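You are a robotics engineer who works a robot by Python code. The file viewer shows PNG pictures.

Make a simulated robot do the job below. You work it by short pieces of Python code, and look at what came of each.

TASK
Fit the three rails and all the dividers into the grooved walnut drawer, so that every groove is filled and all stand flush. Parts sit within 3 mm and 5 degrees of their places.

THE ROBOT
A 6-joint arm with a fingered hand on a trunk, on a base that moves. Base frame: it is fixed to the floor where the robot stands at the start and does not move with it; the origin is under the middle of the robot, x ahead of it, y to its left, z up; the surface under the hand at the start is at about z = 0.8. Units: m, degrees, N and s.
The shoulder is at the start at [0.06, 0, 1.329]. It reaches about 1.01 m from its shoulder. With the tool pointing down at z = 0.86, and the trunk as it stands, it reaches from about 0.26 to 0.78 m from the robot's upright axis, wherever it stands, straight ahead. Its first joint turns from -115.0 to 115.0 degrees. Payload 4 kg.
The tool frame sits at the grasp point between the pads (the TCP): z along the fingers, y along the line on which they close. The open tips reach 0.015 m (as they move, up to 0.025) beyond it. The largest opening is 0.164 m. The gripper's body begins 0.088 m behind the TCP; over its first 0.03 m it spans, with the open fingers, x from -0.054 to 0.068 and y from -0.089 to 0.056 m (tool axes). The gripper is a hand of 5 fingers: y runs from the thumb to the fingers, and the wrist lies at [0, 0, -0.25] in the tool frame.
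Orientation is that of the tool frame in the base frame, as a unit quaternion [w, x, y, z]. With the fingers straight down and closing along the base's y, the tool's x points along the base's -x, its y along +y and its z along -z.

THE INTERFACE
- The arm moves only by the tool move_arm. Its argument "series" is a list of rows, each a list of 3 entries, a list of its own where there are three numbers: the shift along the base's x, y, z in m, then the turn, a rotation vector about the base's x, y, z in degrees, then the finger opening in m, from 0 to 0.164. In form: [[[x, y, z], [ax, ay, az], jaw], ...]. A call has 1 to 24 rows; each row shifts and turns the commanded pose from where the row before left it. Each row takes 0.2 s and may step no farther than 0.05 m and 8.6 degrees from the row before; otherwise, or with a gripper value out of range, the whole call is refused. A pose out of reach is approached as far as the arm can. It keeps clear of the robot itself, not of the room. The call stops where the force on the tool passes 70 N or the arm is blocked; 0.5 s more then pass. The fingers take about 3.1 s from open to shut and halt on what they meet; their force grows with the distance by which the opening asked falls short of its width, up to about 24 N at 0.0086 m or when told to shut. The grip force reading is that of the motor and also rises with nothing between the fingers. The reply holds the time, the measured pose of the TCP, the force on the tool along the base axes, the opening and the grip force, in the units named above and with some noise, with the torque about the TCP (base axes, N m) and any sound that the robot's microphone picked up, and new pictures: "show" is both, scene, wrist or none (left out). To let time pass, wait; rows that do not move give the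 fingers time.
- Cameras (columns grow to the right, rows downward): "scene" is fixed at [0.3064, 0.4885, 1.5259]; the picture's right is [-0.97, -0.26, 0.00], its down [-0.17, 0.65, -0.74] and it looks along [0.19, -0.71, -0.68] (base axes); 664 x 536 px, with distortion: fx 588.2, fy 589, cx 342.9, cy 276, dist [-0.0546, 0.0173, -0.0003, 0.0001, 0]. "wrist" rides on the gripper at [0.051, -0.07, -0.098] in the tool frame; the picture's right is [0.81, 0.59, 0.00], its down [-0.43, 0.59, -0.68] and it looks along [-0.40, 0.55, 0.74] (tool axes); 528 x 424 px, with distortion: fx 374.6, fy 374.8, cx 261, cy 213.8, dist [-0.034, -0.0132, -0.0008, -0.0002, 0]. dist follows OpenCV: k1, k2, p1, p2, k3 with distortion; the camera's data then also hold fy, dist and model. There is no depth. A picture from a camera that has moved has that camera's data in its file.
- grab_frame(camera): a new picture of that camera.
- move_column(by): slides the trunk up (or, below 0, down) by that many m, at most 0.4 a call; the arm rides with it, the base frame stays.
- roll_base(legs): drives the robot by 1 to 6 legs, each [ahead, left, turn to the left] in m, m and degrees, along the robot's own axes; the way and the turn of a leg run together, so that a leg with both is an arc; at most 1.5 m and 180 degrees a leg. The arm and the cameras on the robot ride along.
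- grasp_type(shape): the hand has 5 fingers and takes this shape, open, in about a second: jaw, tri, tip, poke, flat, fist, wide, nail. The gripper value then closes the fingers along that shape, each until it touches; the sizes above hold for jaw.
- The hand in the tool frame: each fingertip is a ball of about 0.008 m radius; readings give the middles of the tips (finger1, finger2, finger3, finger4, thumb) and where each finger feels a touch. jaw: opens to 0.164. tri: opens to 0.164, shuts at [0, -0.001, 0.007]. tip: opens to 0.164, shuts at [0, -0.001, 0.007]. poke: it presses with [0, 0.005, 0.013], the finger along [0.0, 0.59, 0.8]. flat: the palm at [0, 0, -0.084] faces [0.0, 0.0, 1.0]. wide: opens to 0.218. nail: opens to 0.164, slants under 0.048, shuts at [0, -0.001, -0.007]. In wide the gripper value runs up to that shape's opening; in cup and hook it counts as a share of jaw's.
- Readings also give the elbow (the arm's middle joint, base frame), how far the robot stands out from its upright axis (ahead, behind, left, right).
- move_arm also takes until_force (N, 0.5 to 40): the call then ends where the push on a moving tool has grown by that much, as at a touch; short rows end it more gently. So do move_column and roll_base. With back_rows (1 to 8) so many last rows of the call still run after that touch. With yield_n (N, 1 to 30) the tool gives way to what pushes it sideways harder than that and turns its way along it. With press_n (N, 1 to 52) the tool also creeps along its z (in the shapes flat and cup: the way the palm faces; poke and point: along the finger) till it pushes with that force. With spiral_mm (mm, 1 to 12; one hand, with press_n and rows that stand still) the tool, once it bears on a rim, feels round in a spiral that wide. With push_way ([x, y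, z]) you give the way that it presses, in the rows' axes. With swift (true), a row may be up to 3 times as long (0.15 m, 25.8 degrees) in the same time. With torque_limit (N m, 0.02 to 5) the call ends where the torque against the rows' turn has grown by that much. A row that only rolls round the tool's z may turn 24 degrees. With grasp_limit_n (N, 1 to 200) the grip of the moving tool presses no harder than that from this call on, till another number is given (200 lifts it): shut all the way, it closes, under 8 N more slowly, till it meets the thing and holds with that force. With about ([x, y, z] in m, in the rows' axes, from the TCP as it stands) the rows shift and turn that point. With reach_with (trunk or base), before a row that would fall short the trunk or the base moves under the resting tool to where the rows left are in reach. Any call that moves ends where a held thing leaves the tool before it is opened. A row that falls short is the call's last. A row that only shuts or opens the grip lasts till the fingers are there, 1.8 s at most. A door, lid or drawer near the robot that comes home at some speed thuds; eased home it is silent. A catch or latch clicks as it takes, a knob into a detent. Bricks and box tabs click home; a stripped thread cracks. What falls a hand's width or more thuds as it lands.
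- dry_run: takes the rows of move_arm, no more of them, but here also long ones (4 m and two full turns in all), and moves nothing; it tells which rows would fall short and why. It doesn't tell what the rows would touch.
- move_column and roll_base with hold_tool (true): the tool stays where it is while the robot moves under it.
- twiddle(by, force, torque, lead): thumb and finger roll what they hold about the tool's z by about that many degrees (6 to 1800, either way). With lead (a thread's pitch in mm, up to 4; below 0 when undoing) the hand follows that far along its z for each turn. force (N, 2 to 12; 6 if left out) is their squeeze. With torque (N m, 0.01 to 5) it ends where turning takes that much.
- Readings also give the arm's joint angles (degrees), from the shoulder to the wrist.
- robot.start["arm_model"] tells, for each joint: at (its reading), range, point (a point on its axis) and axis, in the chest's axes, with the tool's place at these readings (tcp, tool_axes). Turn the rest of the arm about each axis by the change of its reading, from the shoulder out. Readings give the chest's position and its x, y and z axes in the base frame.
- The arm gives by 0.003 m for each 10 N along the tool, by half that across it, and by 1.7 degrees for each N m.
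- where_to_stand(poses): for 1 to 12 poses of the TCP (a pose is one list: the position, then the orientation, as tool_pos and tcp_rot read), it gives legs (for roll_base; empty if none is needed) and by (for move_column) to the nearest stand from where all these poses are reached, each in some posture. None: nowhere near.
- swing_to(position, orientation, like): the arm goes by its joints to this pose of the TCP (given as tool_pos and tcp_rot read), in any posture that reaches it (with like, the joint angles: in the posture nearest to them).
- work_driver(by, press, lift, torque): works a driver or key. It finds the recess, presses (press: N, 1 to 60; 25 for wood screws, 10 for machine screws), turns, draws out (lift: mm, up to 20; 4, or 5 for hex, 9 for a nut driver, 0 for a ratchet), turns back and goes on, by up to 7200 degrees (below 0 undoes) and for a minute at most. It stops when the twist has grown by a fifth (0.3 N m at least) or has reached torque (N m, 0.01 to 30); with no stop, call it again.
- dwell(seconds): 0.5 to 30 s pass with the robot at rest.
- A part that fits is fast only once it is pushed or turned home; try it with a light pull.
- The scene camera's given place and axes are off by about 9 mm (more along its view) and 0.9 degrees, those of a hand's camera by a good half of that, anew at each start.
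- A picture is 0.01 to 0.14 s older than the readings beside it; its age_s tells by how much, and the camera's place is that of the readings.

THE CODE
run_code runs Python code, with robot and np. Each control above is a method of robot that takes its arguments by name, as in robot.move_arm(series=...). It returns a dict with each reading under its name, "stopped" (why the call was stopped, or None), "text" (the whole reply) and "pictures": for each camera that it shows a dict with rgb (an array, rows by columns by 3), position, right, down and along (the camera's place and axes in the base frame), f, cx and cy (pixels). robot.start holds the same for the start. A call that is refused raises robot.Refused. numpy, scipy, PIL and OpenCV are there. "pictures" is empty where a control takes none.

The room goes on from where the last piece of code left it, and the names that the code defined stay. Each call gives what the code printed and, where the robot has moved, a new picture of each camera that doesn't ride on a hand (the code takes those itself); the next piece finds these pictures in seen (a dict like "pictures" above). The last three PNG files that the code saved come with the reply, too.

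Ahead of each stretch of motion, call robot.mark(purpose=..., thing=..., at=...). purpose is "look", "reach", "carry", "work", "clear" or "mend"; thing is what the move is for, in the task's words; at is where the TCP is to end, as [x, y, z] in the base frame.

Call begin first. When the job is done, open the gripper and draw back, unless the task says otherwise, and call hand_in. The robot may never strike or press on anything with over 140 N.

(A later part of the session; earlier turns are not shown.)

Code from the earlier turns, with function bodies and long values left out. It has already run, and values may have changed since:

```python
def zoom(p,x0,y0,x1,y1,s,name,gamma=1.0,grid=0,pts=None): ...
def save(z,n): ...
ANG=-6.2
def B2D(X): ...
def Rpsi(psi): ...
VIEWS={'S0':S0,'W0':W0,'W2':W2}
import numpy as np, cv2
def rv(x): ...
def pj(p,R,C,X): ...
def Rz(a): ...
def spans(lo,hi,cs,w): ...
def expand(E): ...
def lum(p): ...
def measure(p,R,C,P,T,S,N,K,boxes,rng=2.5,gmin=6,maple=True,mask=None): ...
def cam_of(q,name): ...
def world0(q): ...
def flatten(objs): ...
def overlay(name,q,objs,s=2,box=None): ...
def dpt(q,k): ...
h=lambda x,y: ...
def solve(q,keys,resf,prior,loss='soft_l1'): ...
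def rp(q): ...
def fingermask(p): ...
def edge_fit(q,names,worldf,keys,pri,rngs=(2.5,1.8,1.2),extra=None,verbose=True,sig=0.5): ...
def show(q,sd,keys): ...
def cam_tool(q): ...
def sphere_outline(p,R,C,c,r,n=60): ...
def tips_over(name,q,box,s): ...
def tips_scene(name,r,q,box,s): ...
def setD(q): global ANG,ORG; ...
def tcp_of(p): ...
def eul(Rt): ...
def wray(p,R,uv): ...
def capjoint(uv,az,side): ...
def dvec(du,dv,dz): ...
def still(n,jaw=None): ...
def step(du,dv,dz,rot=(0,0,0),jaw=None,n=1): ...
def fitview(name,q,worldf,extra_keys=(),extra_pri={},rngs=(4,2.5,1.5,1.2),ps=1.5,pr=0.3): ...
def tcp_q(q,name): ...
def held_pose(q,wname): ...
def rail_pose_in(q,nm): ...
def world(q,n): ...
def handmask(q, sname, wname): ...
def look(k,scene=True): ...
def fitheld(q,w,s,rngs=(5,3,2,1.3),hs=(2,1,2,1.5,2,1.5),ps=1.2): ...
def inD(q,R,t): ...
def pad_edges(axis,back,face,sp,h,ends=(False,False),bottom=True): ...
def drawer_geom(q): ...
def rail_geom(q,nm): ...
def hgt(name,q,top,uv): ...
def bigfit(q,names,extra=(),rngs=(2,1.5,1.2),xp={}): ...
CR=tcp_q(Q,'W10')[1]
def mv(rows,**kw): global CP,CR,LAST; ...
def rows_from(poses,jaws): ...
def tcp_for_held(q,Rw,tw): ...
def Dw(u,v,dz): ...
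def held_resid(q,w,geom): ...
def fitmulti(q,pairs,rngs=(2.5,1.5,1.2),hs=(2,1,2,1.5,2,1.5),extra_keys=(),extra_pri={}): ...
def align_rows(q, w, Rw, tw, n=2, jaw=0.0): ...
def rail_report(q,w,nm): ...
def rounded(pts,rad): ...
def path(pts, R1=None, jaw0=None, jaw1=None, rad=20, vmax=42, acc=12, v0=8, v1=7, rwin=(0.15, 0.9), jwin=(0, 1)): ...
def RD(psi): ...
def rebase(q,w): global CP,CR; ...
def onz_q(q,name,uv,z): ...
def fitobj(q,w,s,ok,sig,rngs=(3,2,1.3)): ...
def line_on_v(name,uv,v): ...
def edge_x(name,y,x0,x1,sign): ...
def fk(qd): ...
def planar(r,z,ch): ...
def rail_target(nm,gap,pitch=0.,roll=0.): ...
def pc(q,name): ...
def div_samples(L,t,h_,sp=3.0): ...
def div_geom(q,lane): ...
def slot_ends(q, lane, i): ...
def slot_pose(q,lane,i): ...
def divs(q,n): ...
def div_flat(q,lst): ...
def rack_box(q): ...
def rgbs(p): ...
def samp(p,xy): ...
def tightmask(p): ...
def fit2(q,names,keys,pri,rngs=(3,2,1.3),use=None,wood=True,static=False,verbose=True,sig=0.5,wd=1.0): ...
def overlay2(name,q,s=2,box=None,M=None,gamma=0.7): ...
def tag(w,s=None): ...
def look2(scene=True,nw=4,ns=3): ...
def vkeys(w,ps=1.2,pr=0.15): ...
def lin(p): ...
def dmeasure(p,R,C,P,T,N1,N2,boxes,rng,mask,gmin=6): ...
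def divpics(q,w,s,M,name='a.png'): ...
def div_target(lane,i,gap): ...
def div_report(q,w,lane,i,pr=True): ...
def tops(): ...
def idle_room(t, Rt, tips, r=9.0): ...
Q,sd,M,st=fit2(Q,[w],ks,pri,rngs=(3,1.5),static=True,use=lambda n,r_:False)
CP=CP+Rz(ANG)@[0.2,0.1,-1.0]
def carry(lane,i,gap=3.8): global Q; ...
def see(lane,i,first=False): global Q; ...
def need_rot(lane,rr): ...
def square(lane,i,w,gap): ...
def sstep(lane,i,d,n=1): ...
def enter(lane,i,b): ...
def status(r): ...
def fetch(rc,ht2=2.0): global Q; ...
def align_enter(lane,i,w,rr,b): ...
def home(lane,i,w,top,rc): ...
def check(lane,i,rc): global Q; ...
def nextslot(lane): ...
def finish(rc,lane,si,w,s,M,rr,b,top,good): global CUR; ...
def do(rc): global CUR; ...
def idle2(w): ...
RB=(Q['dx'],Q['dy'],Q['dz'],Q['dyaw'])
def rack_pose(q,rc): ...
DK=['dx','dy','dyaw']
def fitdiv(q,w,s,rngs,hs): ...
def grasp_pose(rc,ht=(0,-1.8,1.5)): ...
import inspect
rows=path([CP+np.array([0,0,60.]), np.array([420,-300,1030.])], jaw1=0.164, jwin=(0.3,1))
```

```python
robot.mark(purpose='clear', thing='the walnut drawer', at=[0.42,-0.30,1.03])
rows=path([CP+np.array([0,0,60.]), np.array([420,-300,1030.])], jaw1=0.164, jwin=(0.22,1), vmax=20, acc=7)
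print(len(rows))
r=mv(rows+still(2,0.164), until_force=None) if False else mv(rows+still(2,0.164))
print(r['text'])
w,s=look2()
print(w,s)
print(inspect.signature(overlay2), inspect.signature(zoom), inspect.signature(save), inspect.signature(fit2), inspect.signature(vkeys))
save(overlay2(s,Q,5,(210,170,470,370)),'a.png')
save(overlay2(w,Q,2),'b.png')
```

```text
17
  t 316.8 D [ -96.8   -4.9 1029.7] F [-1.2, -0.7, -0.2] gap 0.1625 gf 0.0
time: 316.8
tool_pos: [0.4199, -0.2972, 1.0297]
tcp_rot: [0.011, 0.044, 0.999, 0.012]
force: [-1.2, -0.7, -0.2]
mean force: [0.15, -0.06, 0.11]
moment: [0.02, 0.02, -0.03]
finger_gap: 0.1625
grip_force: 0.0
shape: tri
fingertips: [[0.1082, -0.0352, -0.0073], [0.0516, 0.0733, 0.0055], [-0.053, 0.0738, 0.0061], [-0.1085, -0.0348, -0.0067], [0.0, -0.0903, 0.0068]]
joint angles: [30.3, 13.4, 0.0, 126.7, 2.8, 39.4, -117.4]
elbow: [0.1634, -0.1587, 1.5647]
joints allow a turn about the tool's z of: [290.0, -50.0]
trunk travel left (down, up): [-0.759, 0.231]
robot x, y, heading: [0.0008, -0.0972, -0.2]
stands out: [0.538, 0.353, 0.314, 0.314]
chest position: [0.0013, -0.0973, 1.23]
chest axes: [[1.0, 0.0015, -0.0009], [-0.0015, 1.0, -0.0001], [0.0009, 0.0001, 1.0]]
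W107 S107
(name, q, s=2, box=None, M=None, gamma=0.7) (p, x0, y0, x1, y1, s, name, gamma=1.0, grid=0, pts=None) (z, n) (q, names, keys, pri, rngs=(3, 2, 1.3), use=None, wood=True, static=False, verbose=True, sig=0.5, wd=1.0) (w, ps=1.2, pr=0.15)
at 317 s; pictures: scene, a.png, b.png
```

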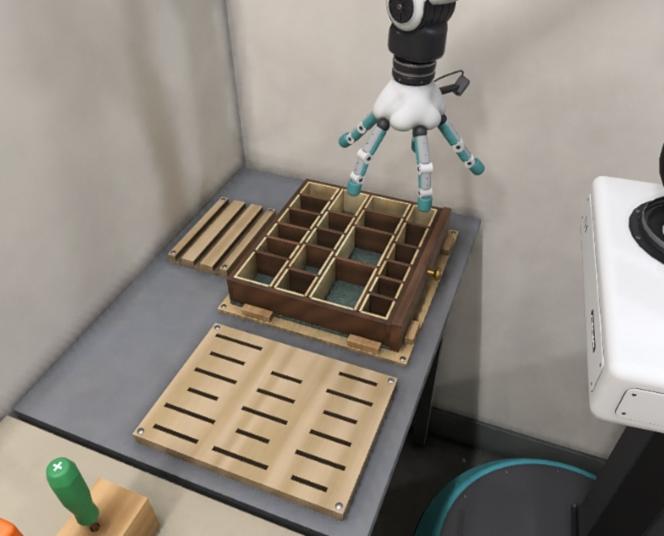

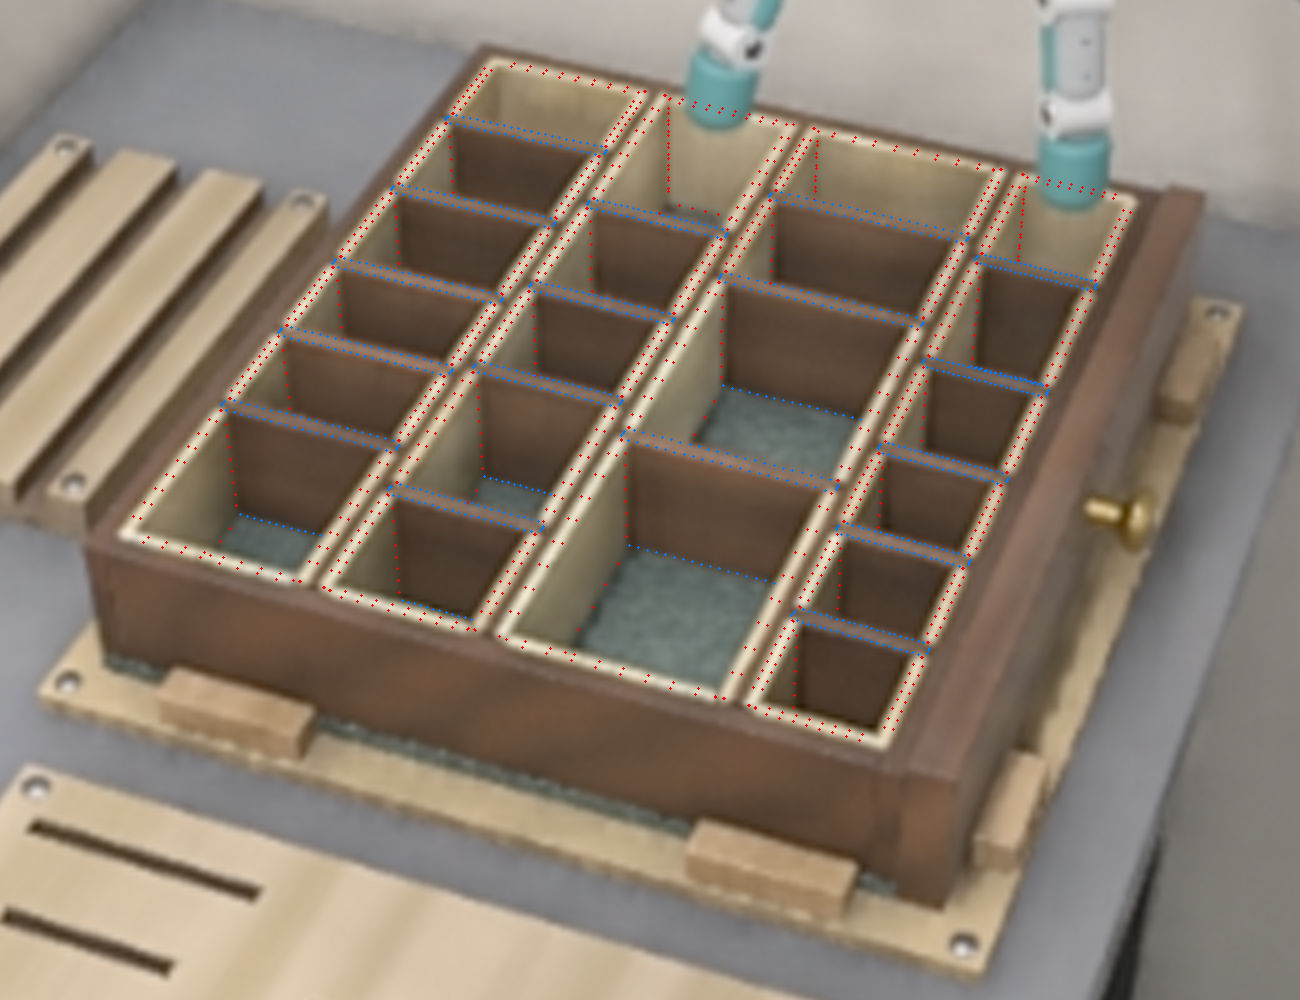

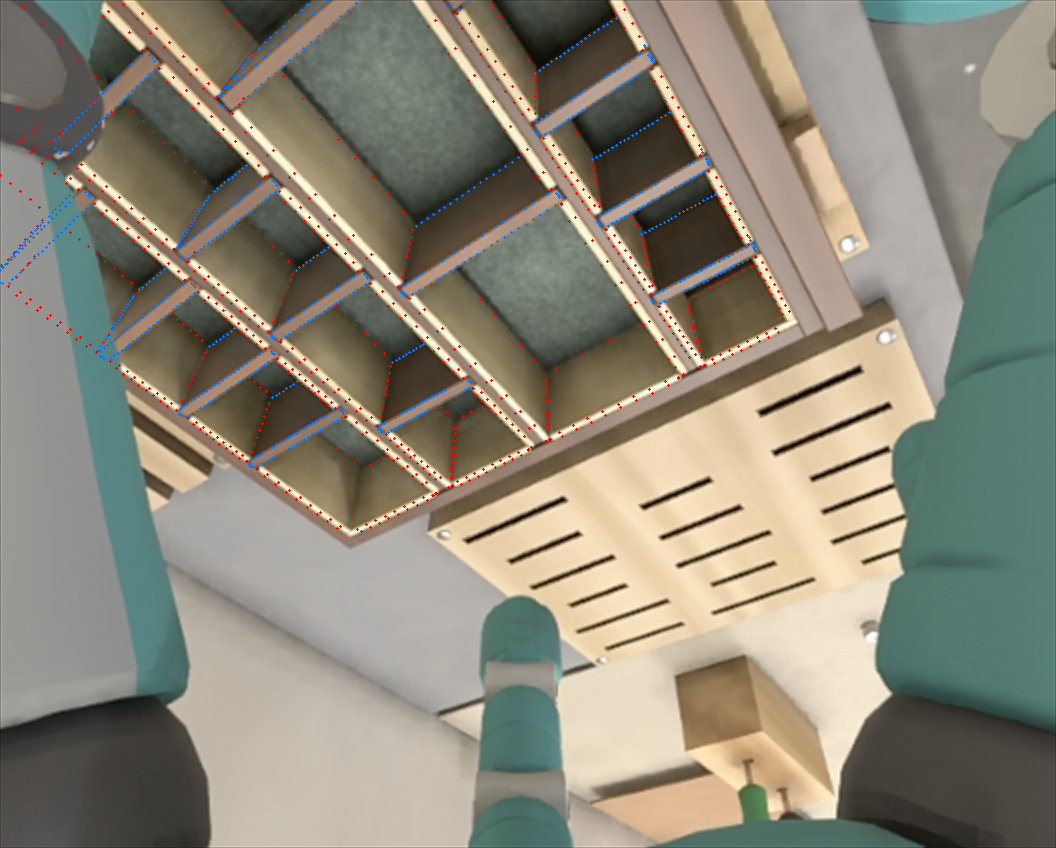

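```python
print([k for k in Q if k.startswith('p') or k.startswith('r')][:120])
print(DK)
print(VIEWS[s].keys())
from PIL import Image
def plain(name,box,sc,fn):
    im=np.clip(VIEWS[name]['rgb'],0,255).astype(np.uint8)
    I=Image.fromarray(im).crop(box); I=I.resize((I.width*sc,I.height*sc),Image.LANCZOS)
    a=(np.asarray(I)/255.)**0.75*255
    Image.fromarray(a.astype(np.uint8)).save(fn)
plain(s,(210,170,470,370),5,'a.png'); plain(w,(0,0,460,300),3,'b.png')
```

```text
['rz']
['dx', 'dy', 'dyaw']
dict_keys(['position', 'right', 'down', 'along', 'f', 'cx', 'cy', 'fy', 'dist', 'model', 'age_s', 'rgb', 'sd', 'all', 'place', 'wv', 'state', 'div', 'mask'])
at 317 s; pictures: a.png, b.png
```

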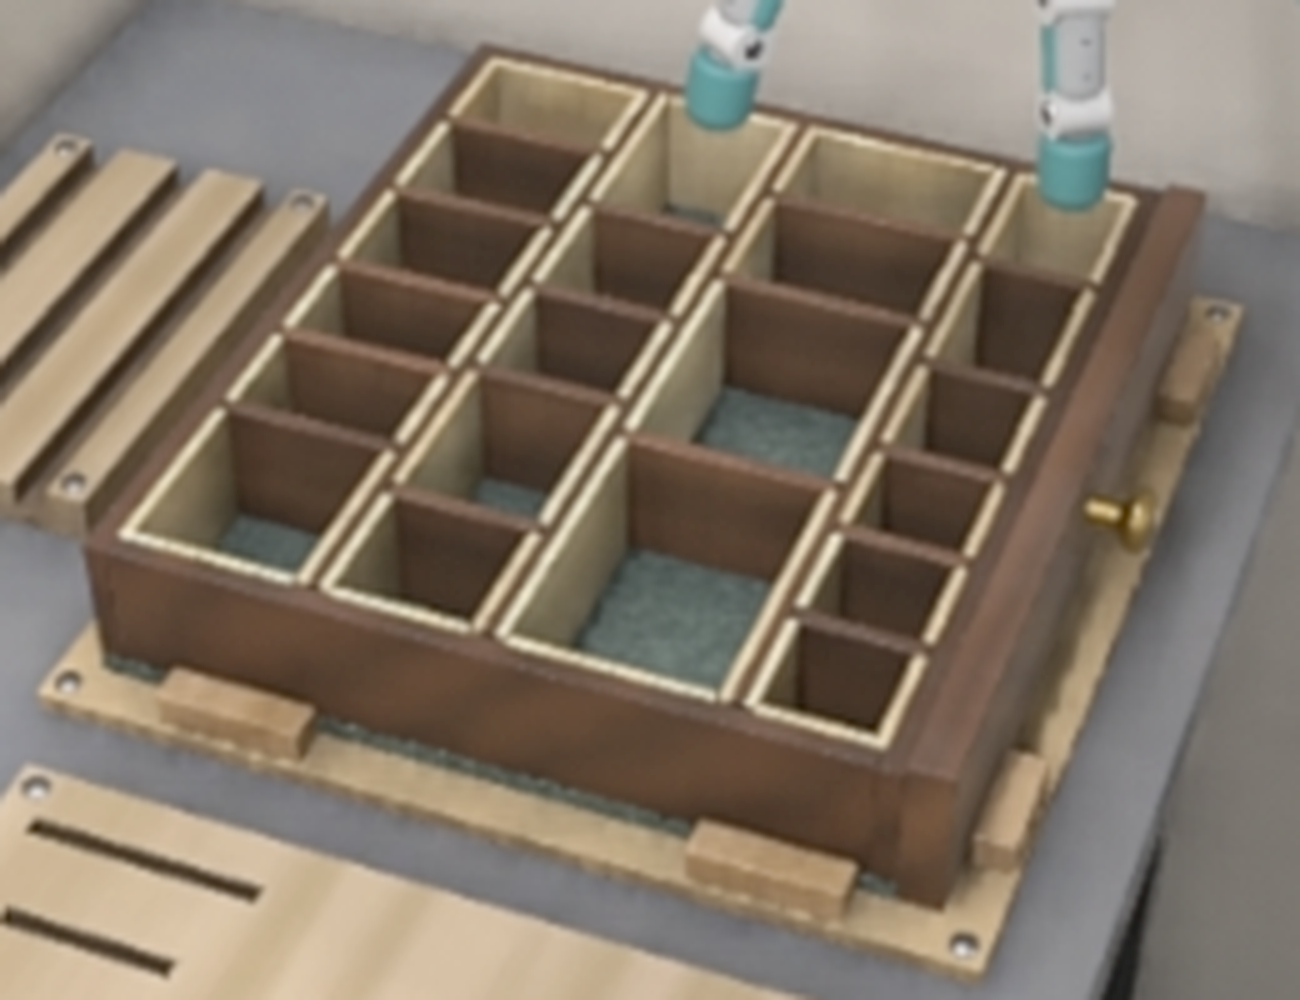

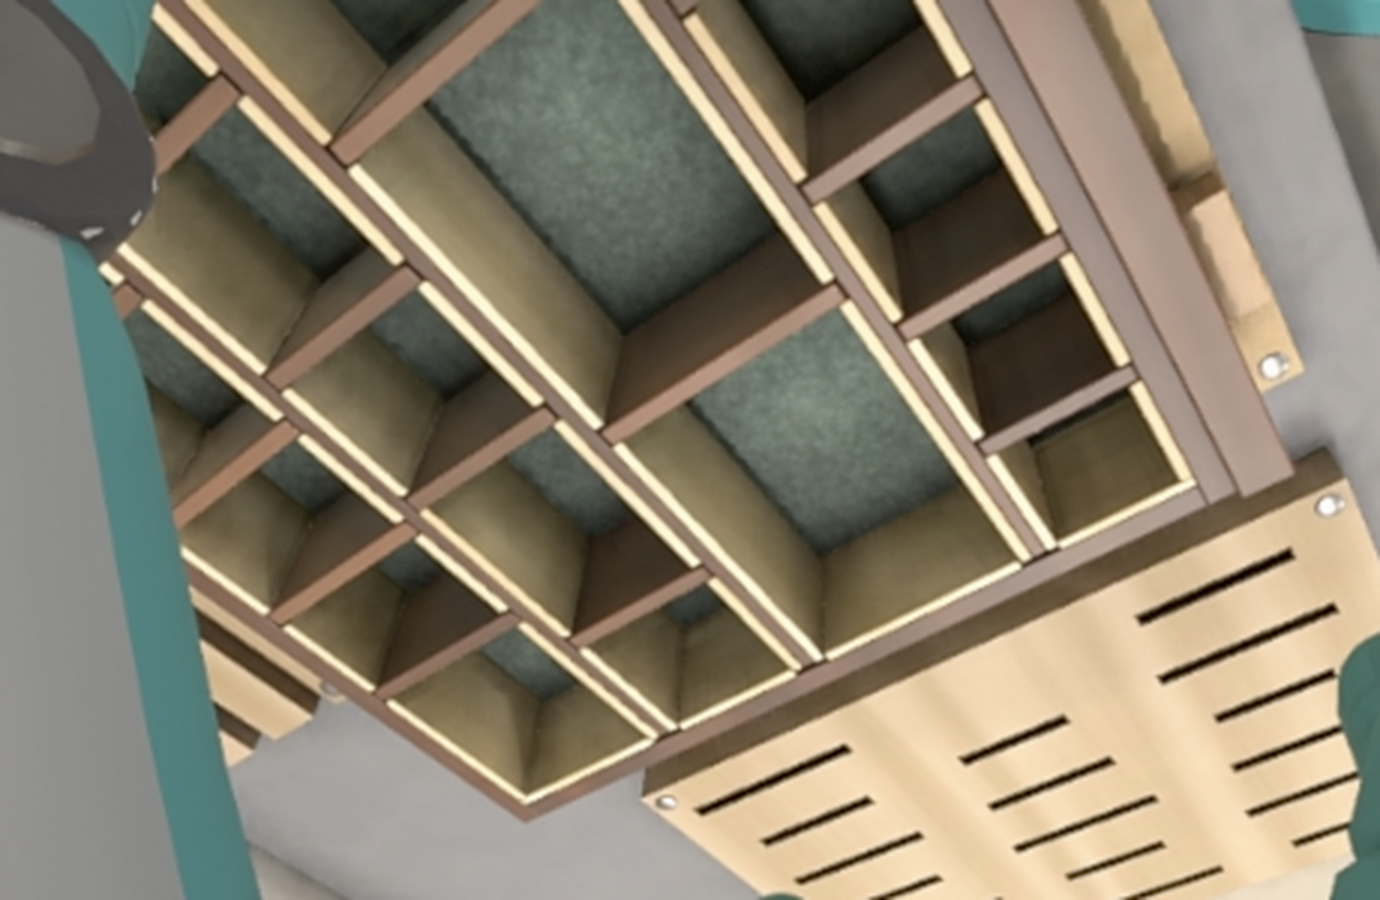

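```python
ks,pri=vkeys(w)
q1,sd,M,st=fit2(Q,[w,s],ks+DK,{**pri,**{k:(Q[k],2.) for k in DK}})
print({k:round(q1[k]-Q[k],2) for k in DK})
print(VIEWS[s]['div'])
```

```text
W107w (719, 0.19); W107d (617, 0.49); S107w (1028, 0.1); S107d (847, 0.24)
{'dx': np.float64(0.01), 'dy': np.float64(-0.01), 'dyaw': np.float64(-0.01)}
{(0, 0): (2, 0), (0, 2): (1, 0), (1, 0): (3, 0), (1, 1): (0, 0), (1, 2): (2, 1), (2, 0): (0, 1), (2, 1): (2, 2), (2, 2): (3, 1), (3, 0): (2, 3), (3, 1): (3, 2), (3, 2): (0, 2), (4, 0): (3, 3), (4, 1): (0, 3), (4, 2): (1, 1), (5, 0): (0, 4), (5, 1): (1, 2), (5, 2): (3, 4)}
at 317 s; pictures: none, as the robot has not moved
```

```python
slots=sorted(VIEWS[s]['div'].values())
q2=dict(q1); keys=[]; pr={}
for wh in slots:
    k='p%d%d_'%wh
    for j in range(6): q2[k+'%d'%j]=0.
    for j,sg in ((0,0.5),(1,0.5),(2,4.)):
        keys.append(k+'%d'%j); pr[k+'%d'%j]=(0,sg)
q3,sd,M,st=fit2(q2,[w,s],keys,pr,wood=False,static=True,rngs=(3,2,1.5))
for wh in slots:
    k='p%d%d_'%wh
    print(wh,[round(float(q3[k+'%d'%j]),2) for j in range(3)])
```

```text
W107d (616, 0.39); S107d (873, 0.23)
(0, 0) [-0.38, 0.08, 0.02]
(0, 1) [0.08, 0.17, 0.05]
(0, 2) [-0.1, -0.09, -0.04]
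(0, 3) [-0.12, 0.32, 0.72]
(0, 4) [-0.05, 0.03, -0.13]
(1, 0) [0.34, 0.16, -0.12]
(1, 1) [-0.13, -0.04, -0.29]
(1, 2) [0.03, 0.03, -0.16]
(2, 0) [0.06, 0.22, 0.01]
(2, 1) [0.02, 0.24, 0.01]
(2, 2) [0.19, 0.05, 0.18]
(2, 3) [0.2, -0.18, -0.01]
(3, 0) [0.26, 0.17, 0.09]
(3, 1) [-0.12, -0.15, 0.17]
(3, 2) [0.03, 0.1, 0.29]
(3, 3) [0.18, 0.1, 0.27]
(3, 4) [0.14, 0.07, -0.12]
at 317 s; pictures: none, as the robot has not moved
```

Request:
hand_in()

```text
Handed in.
```

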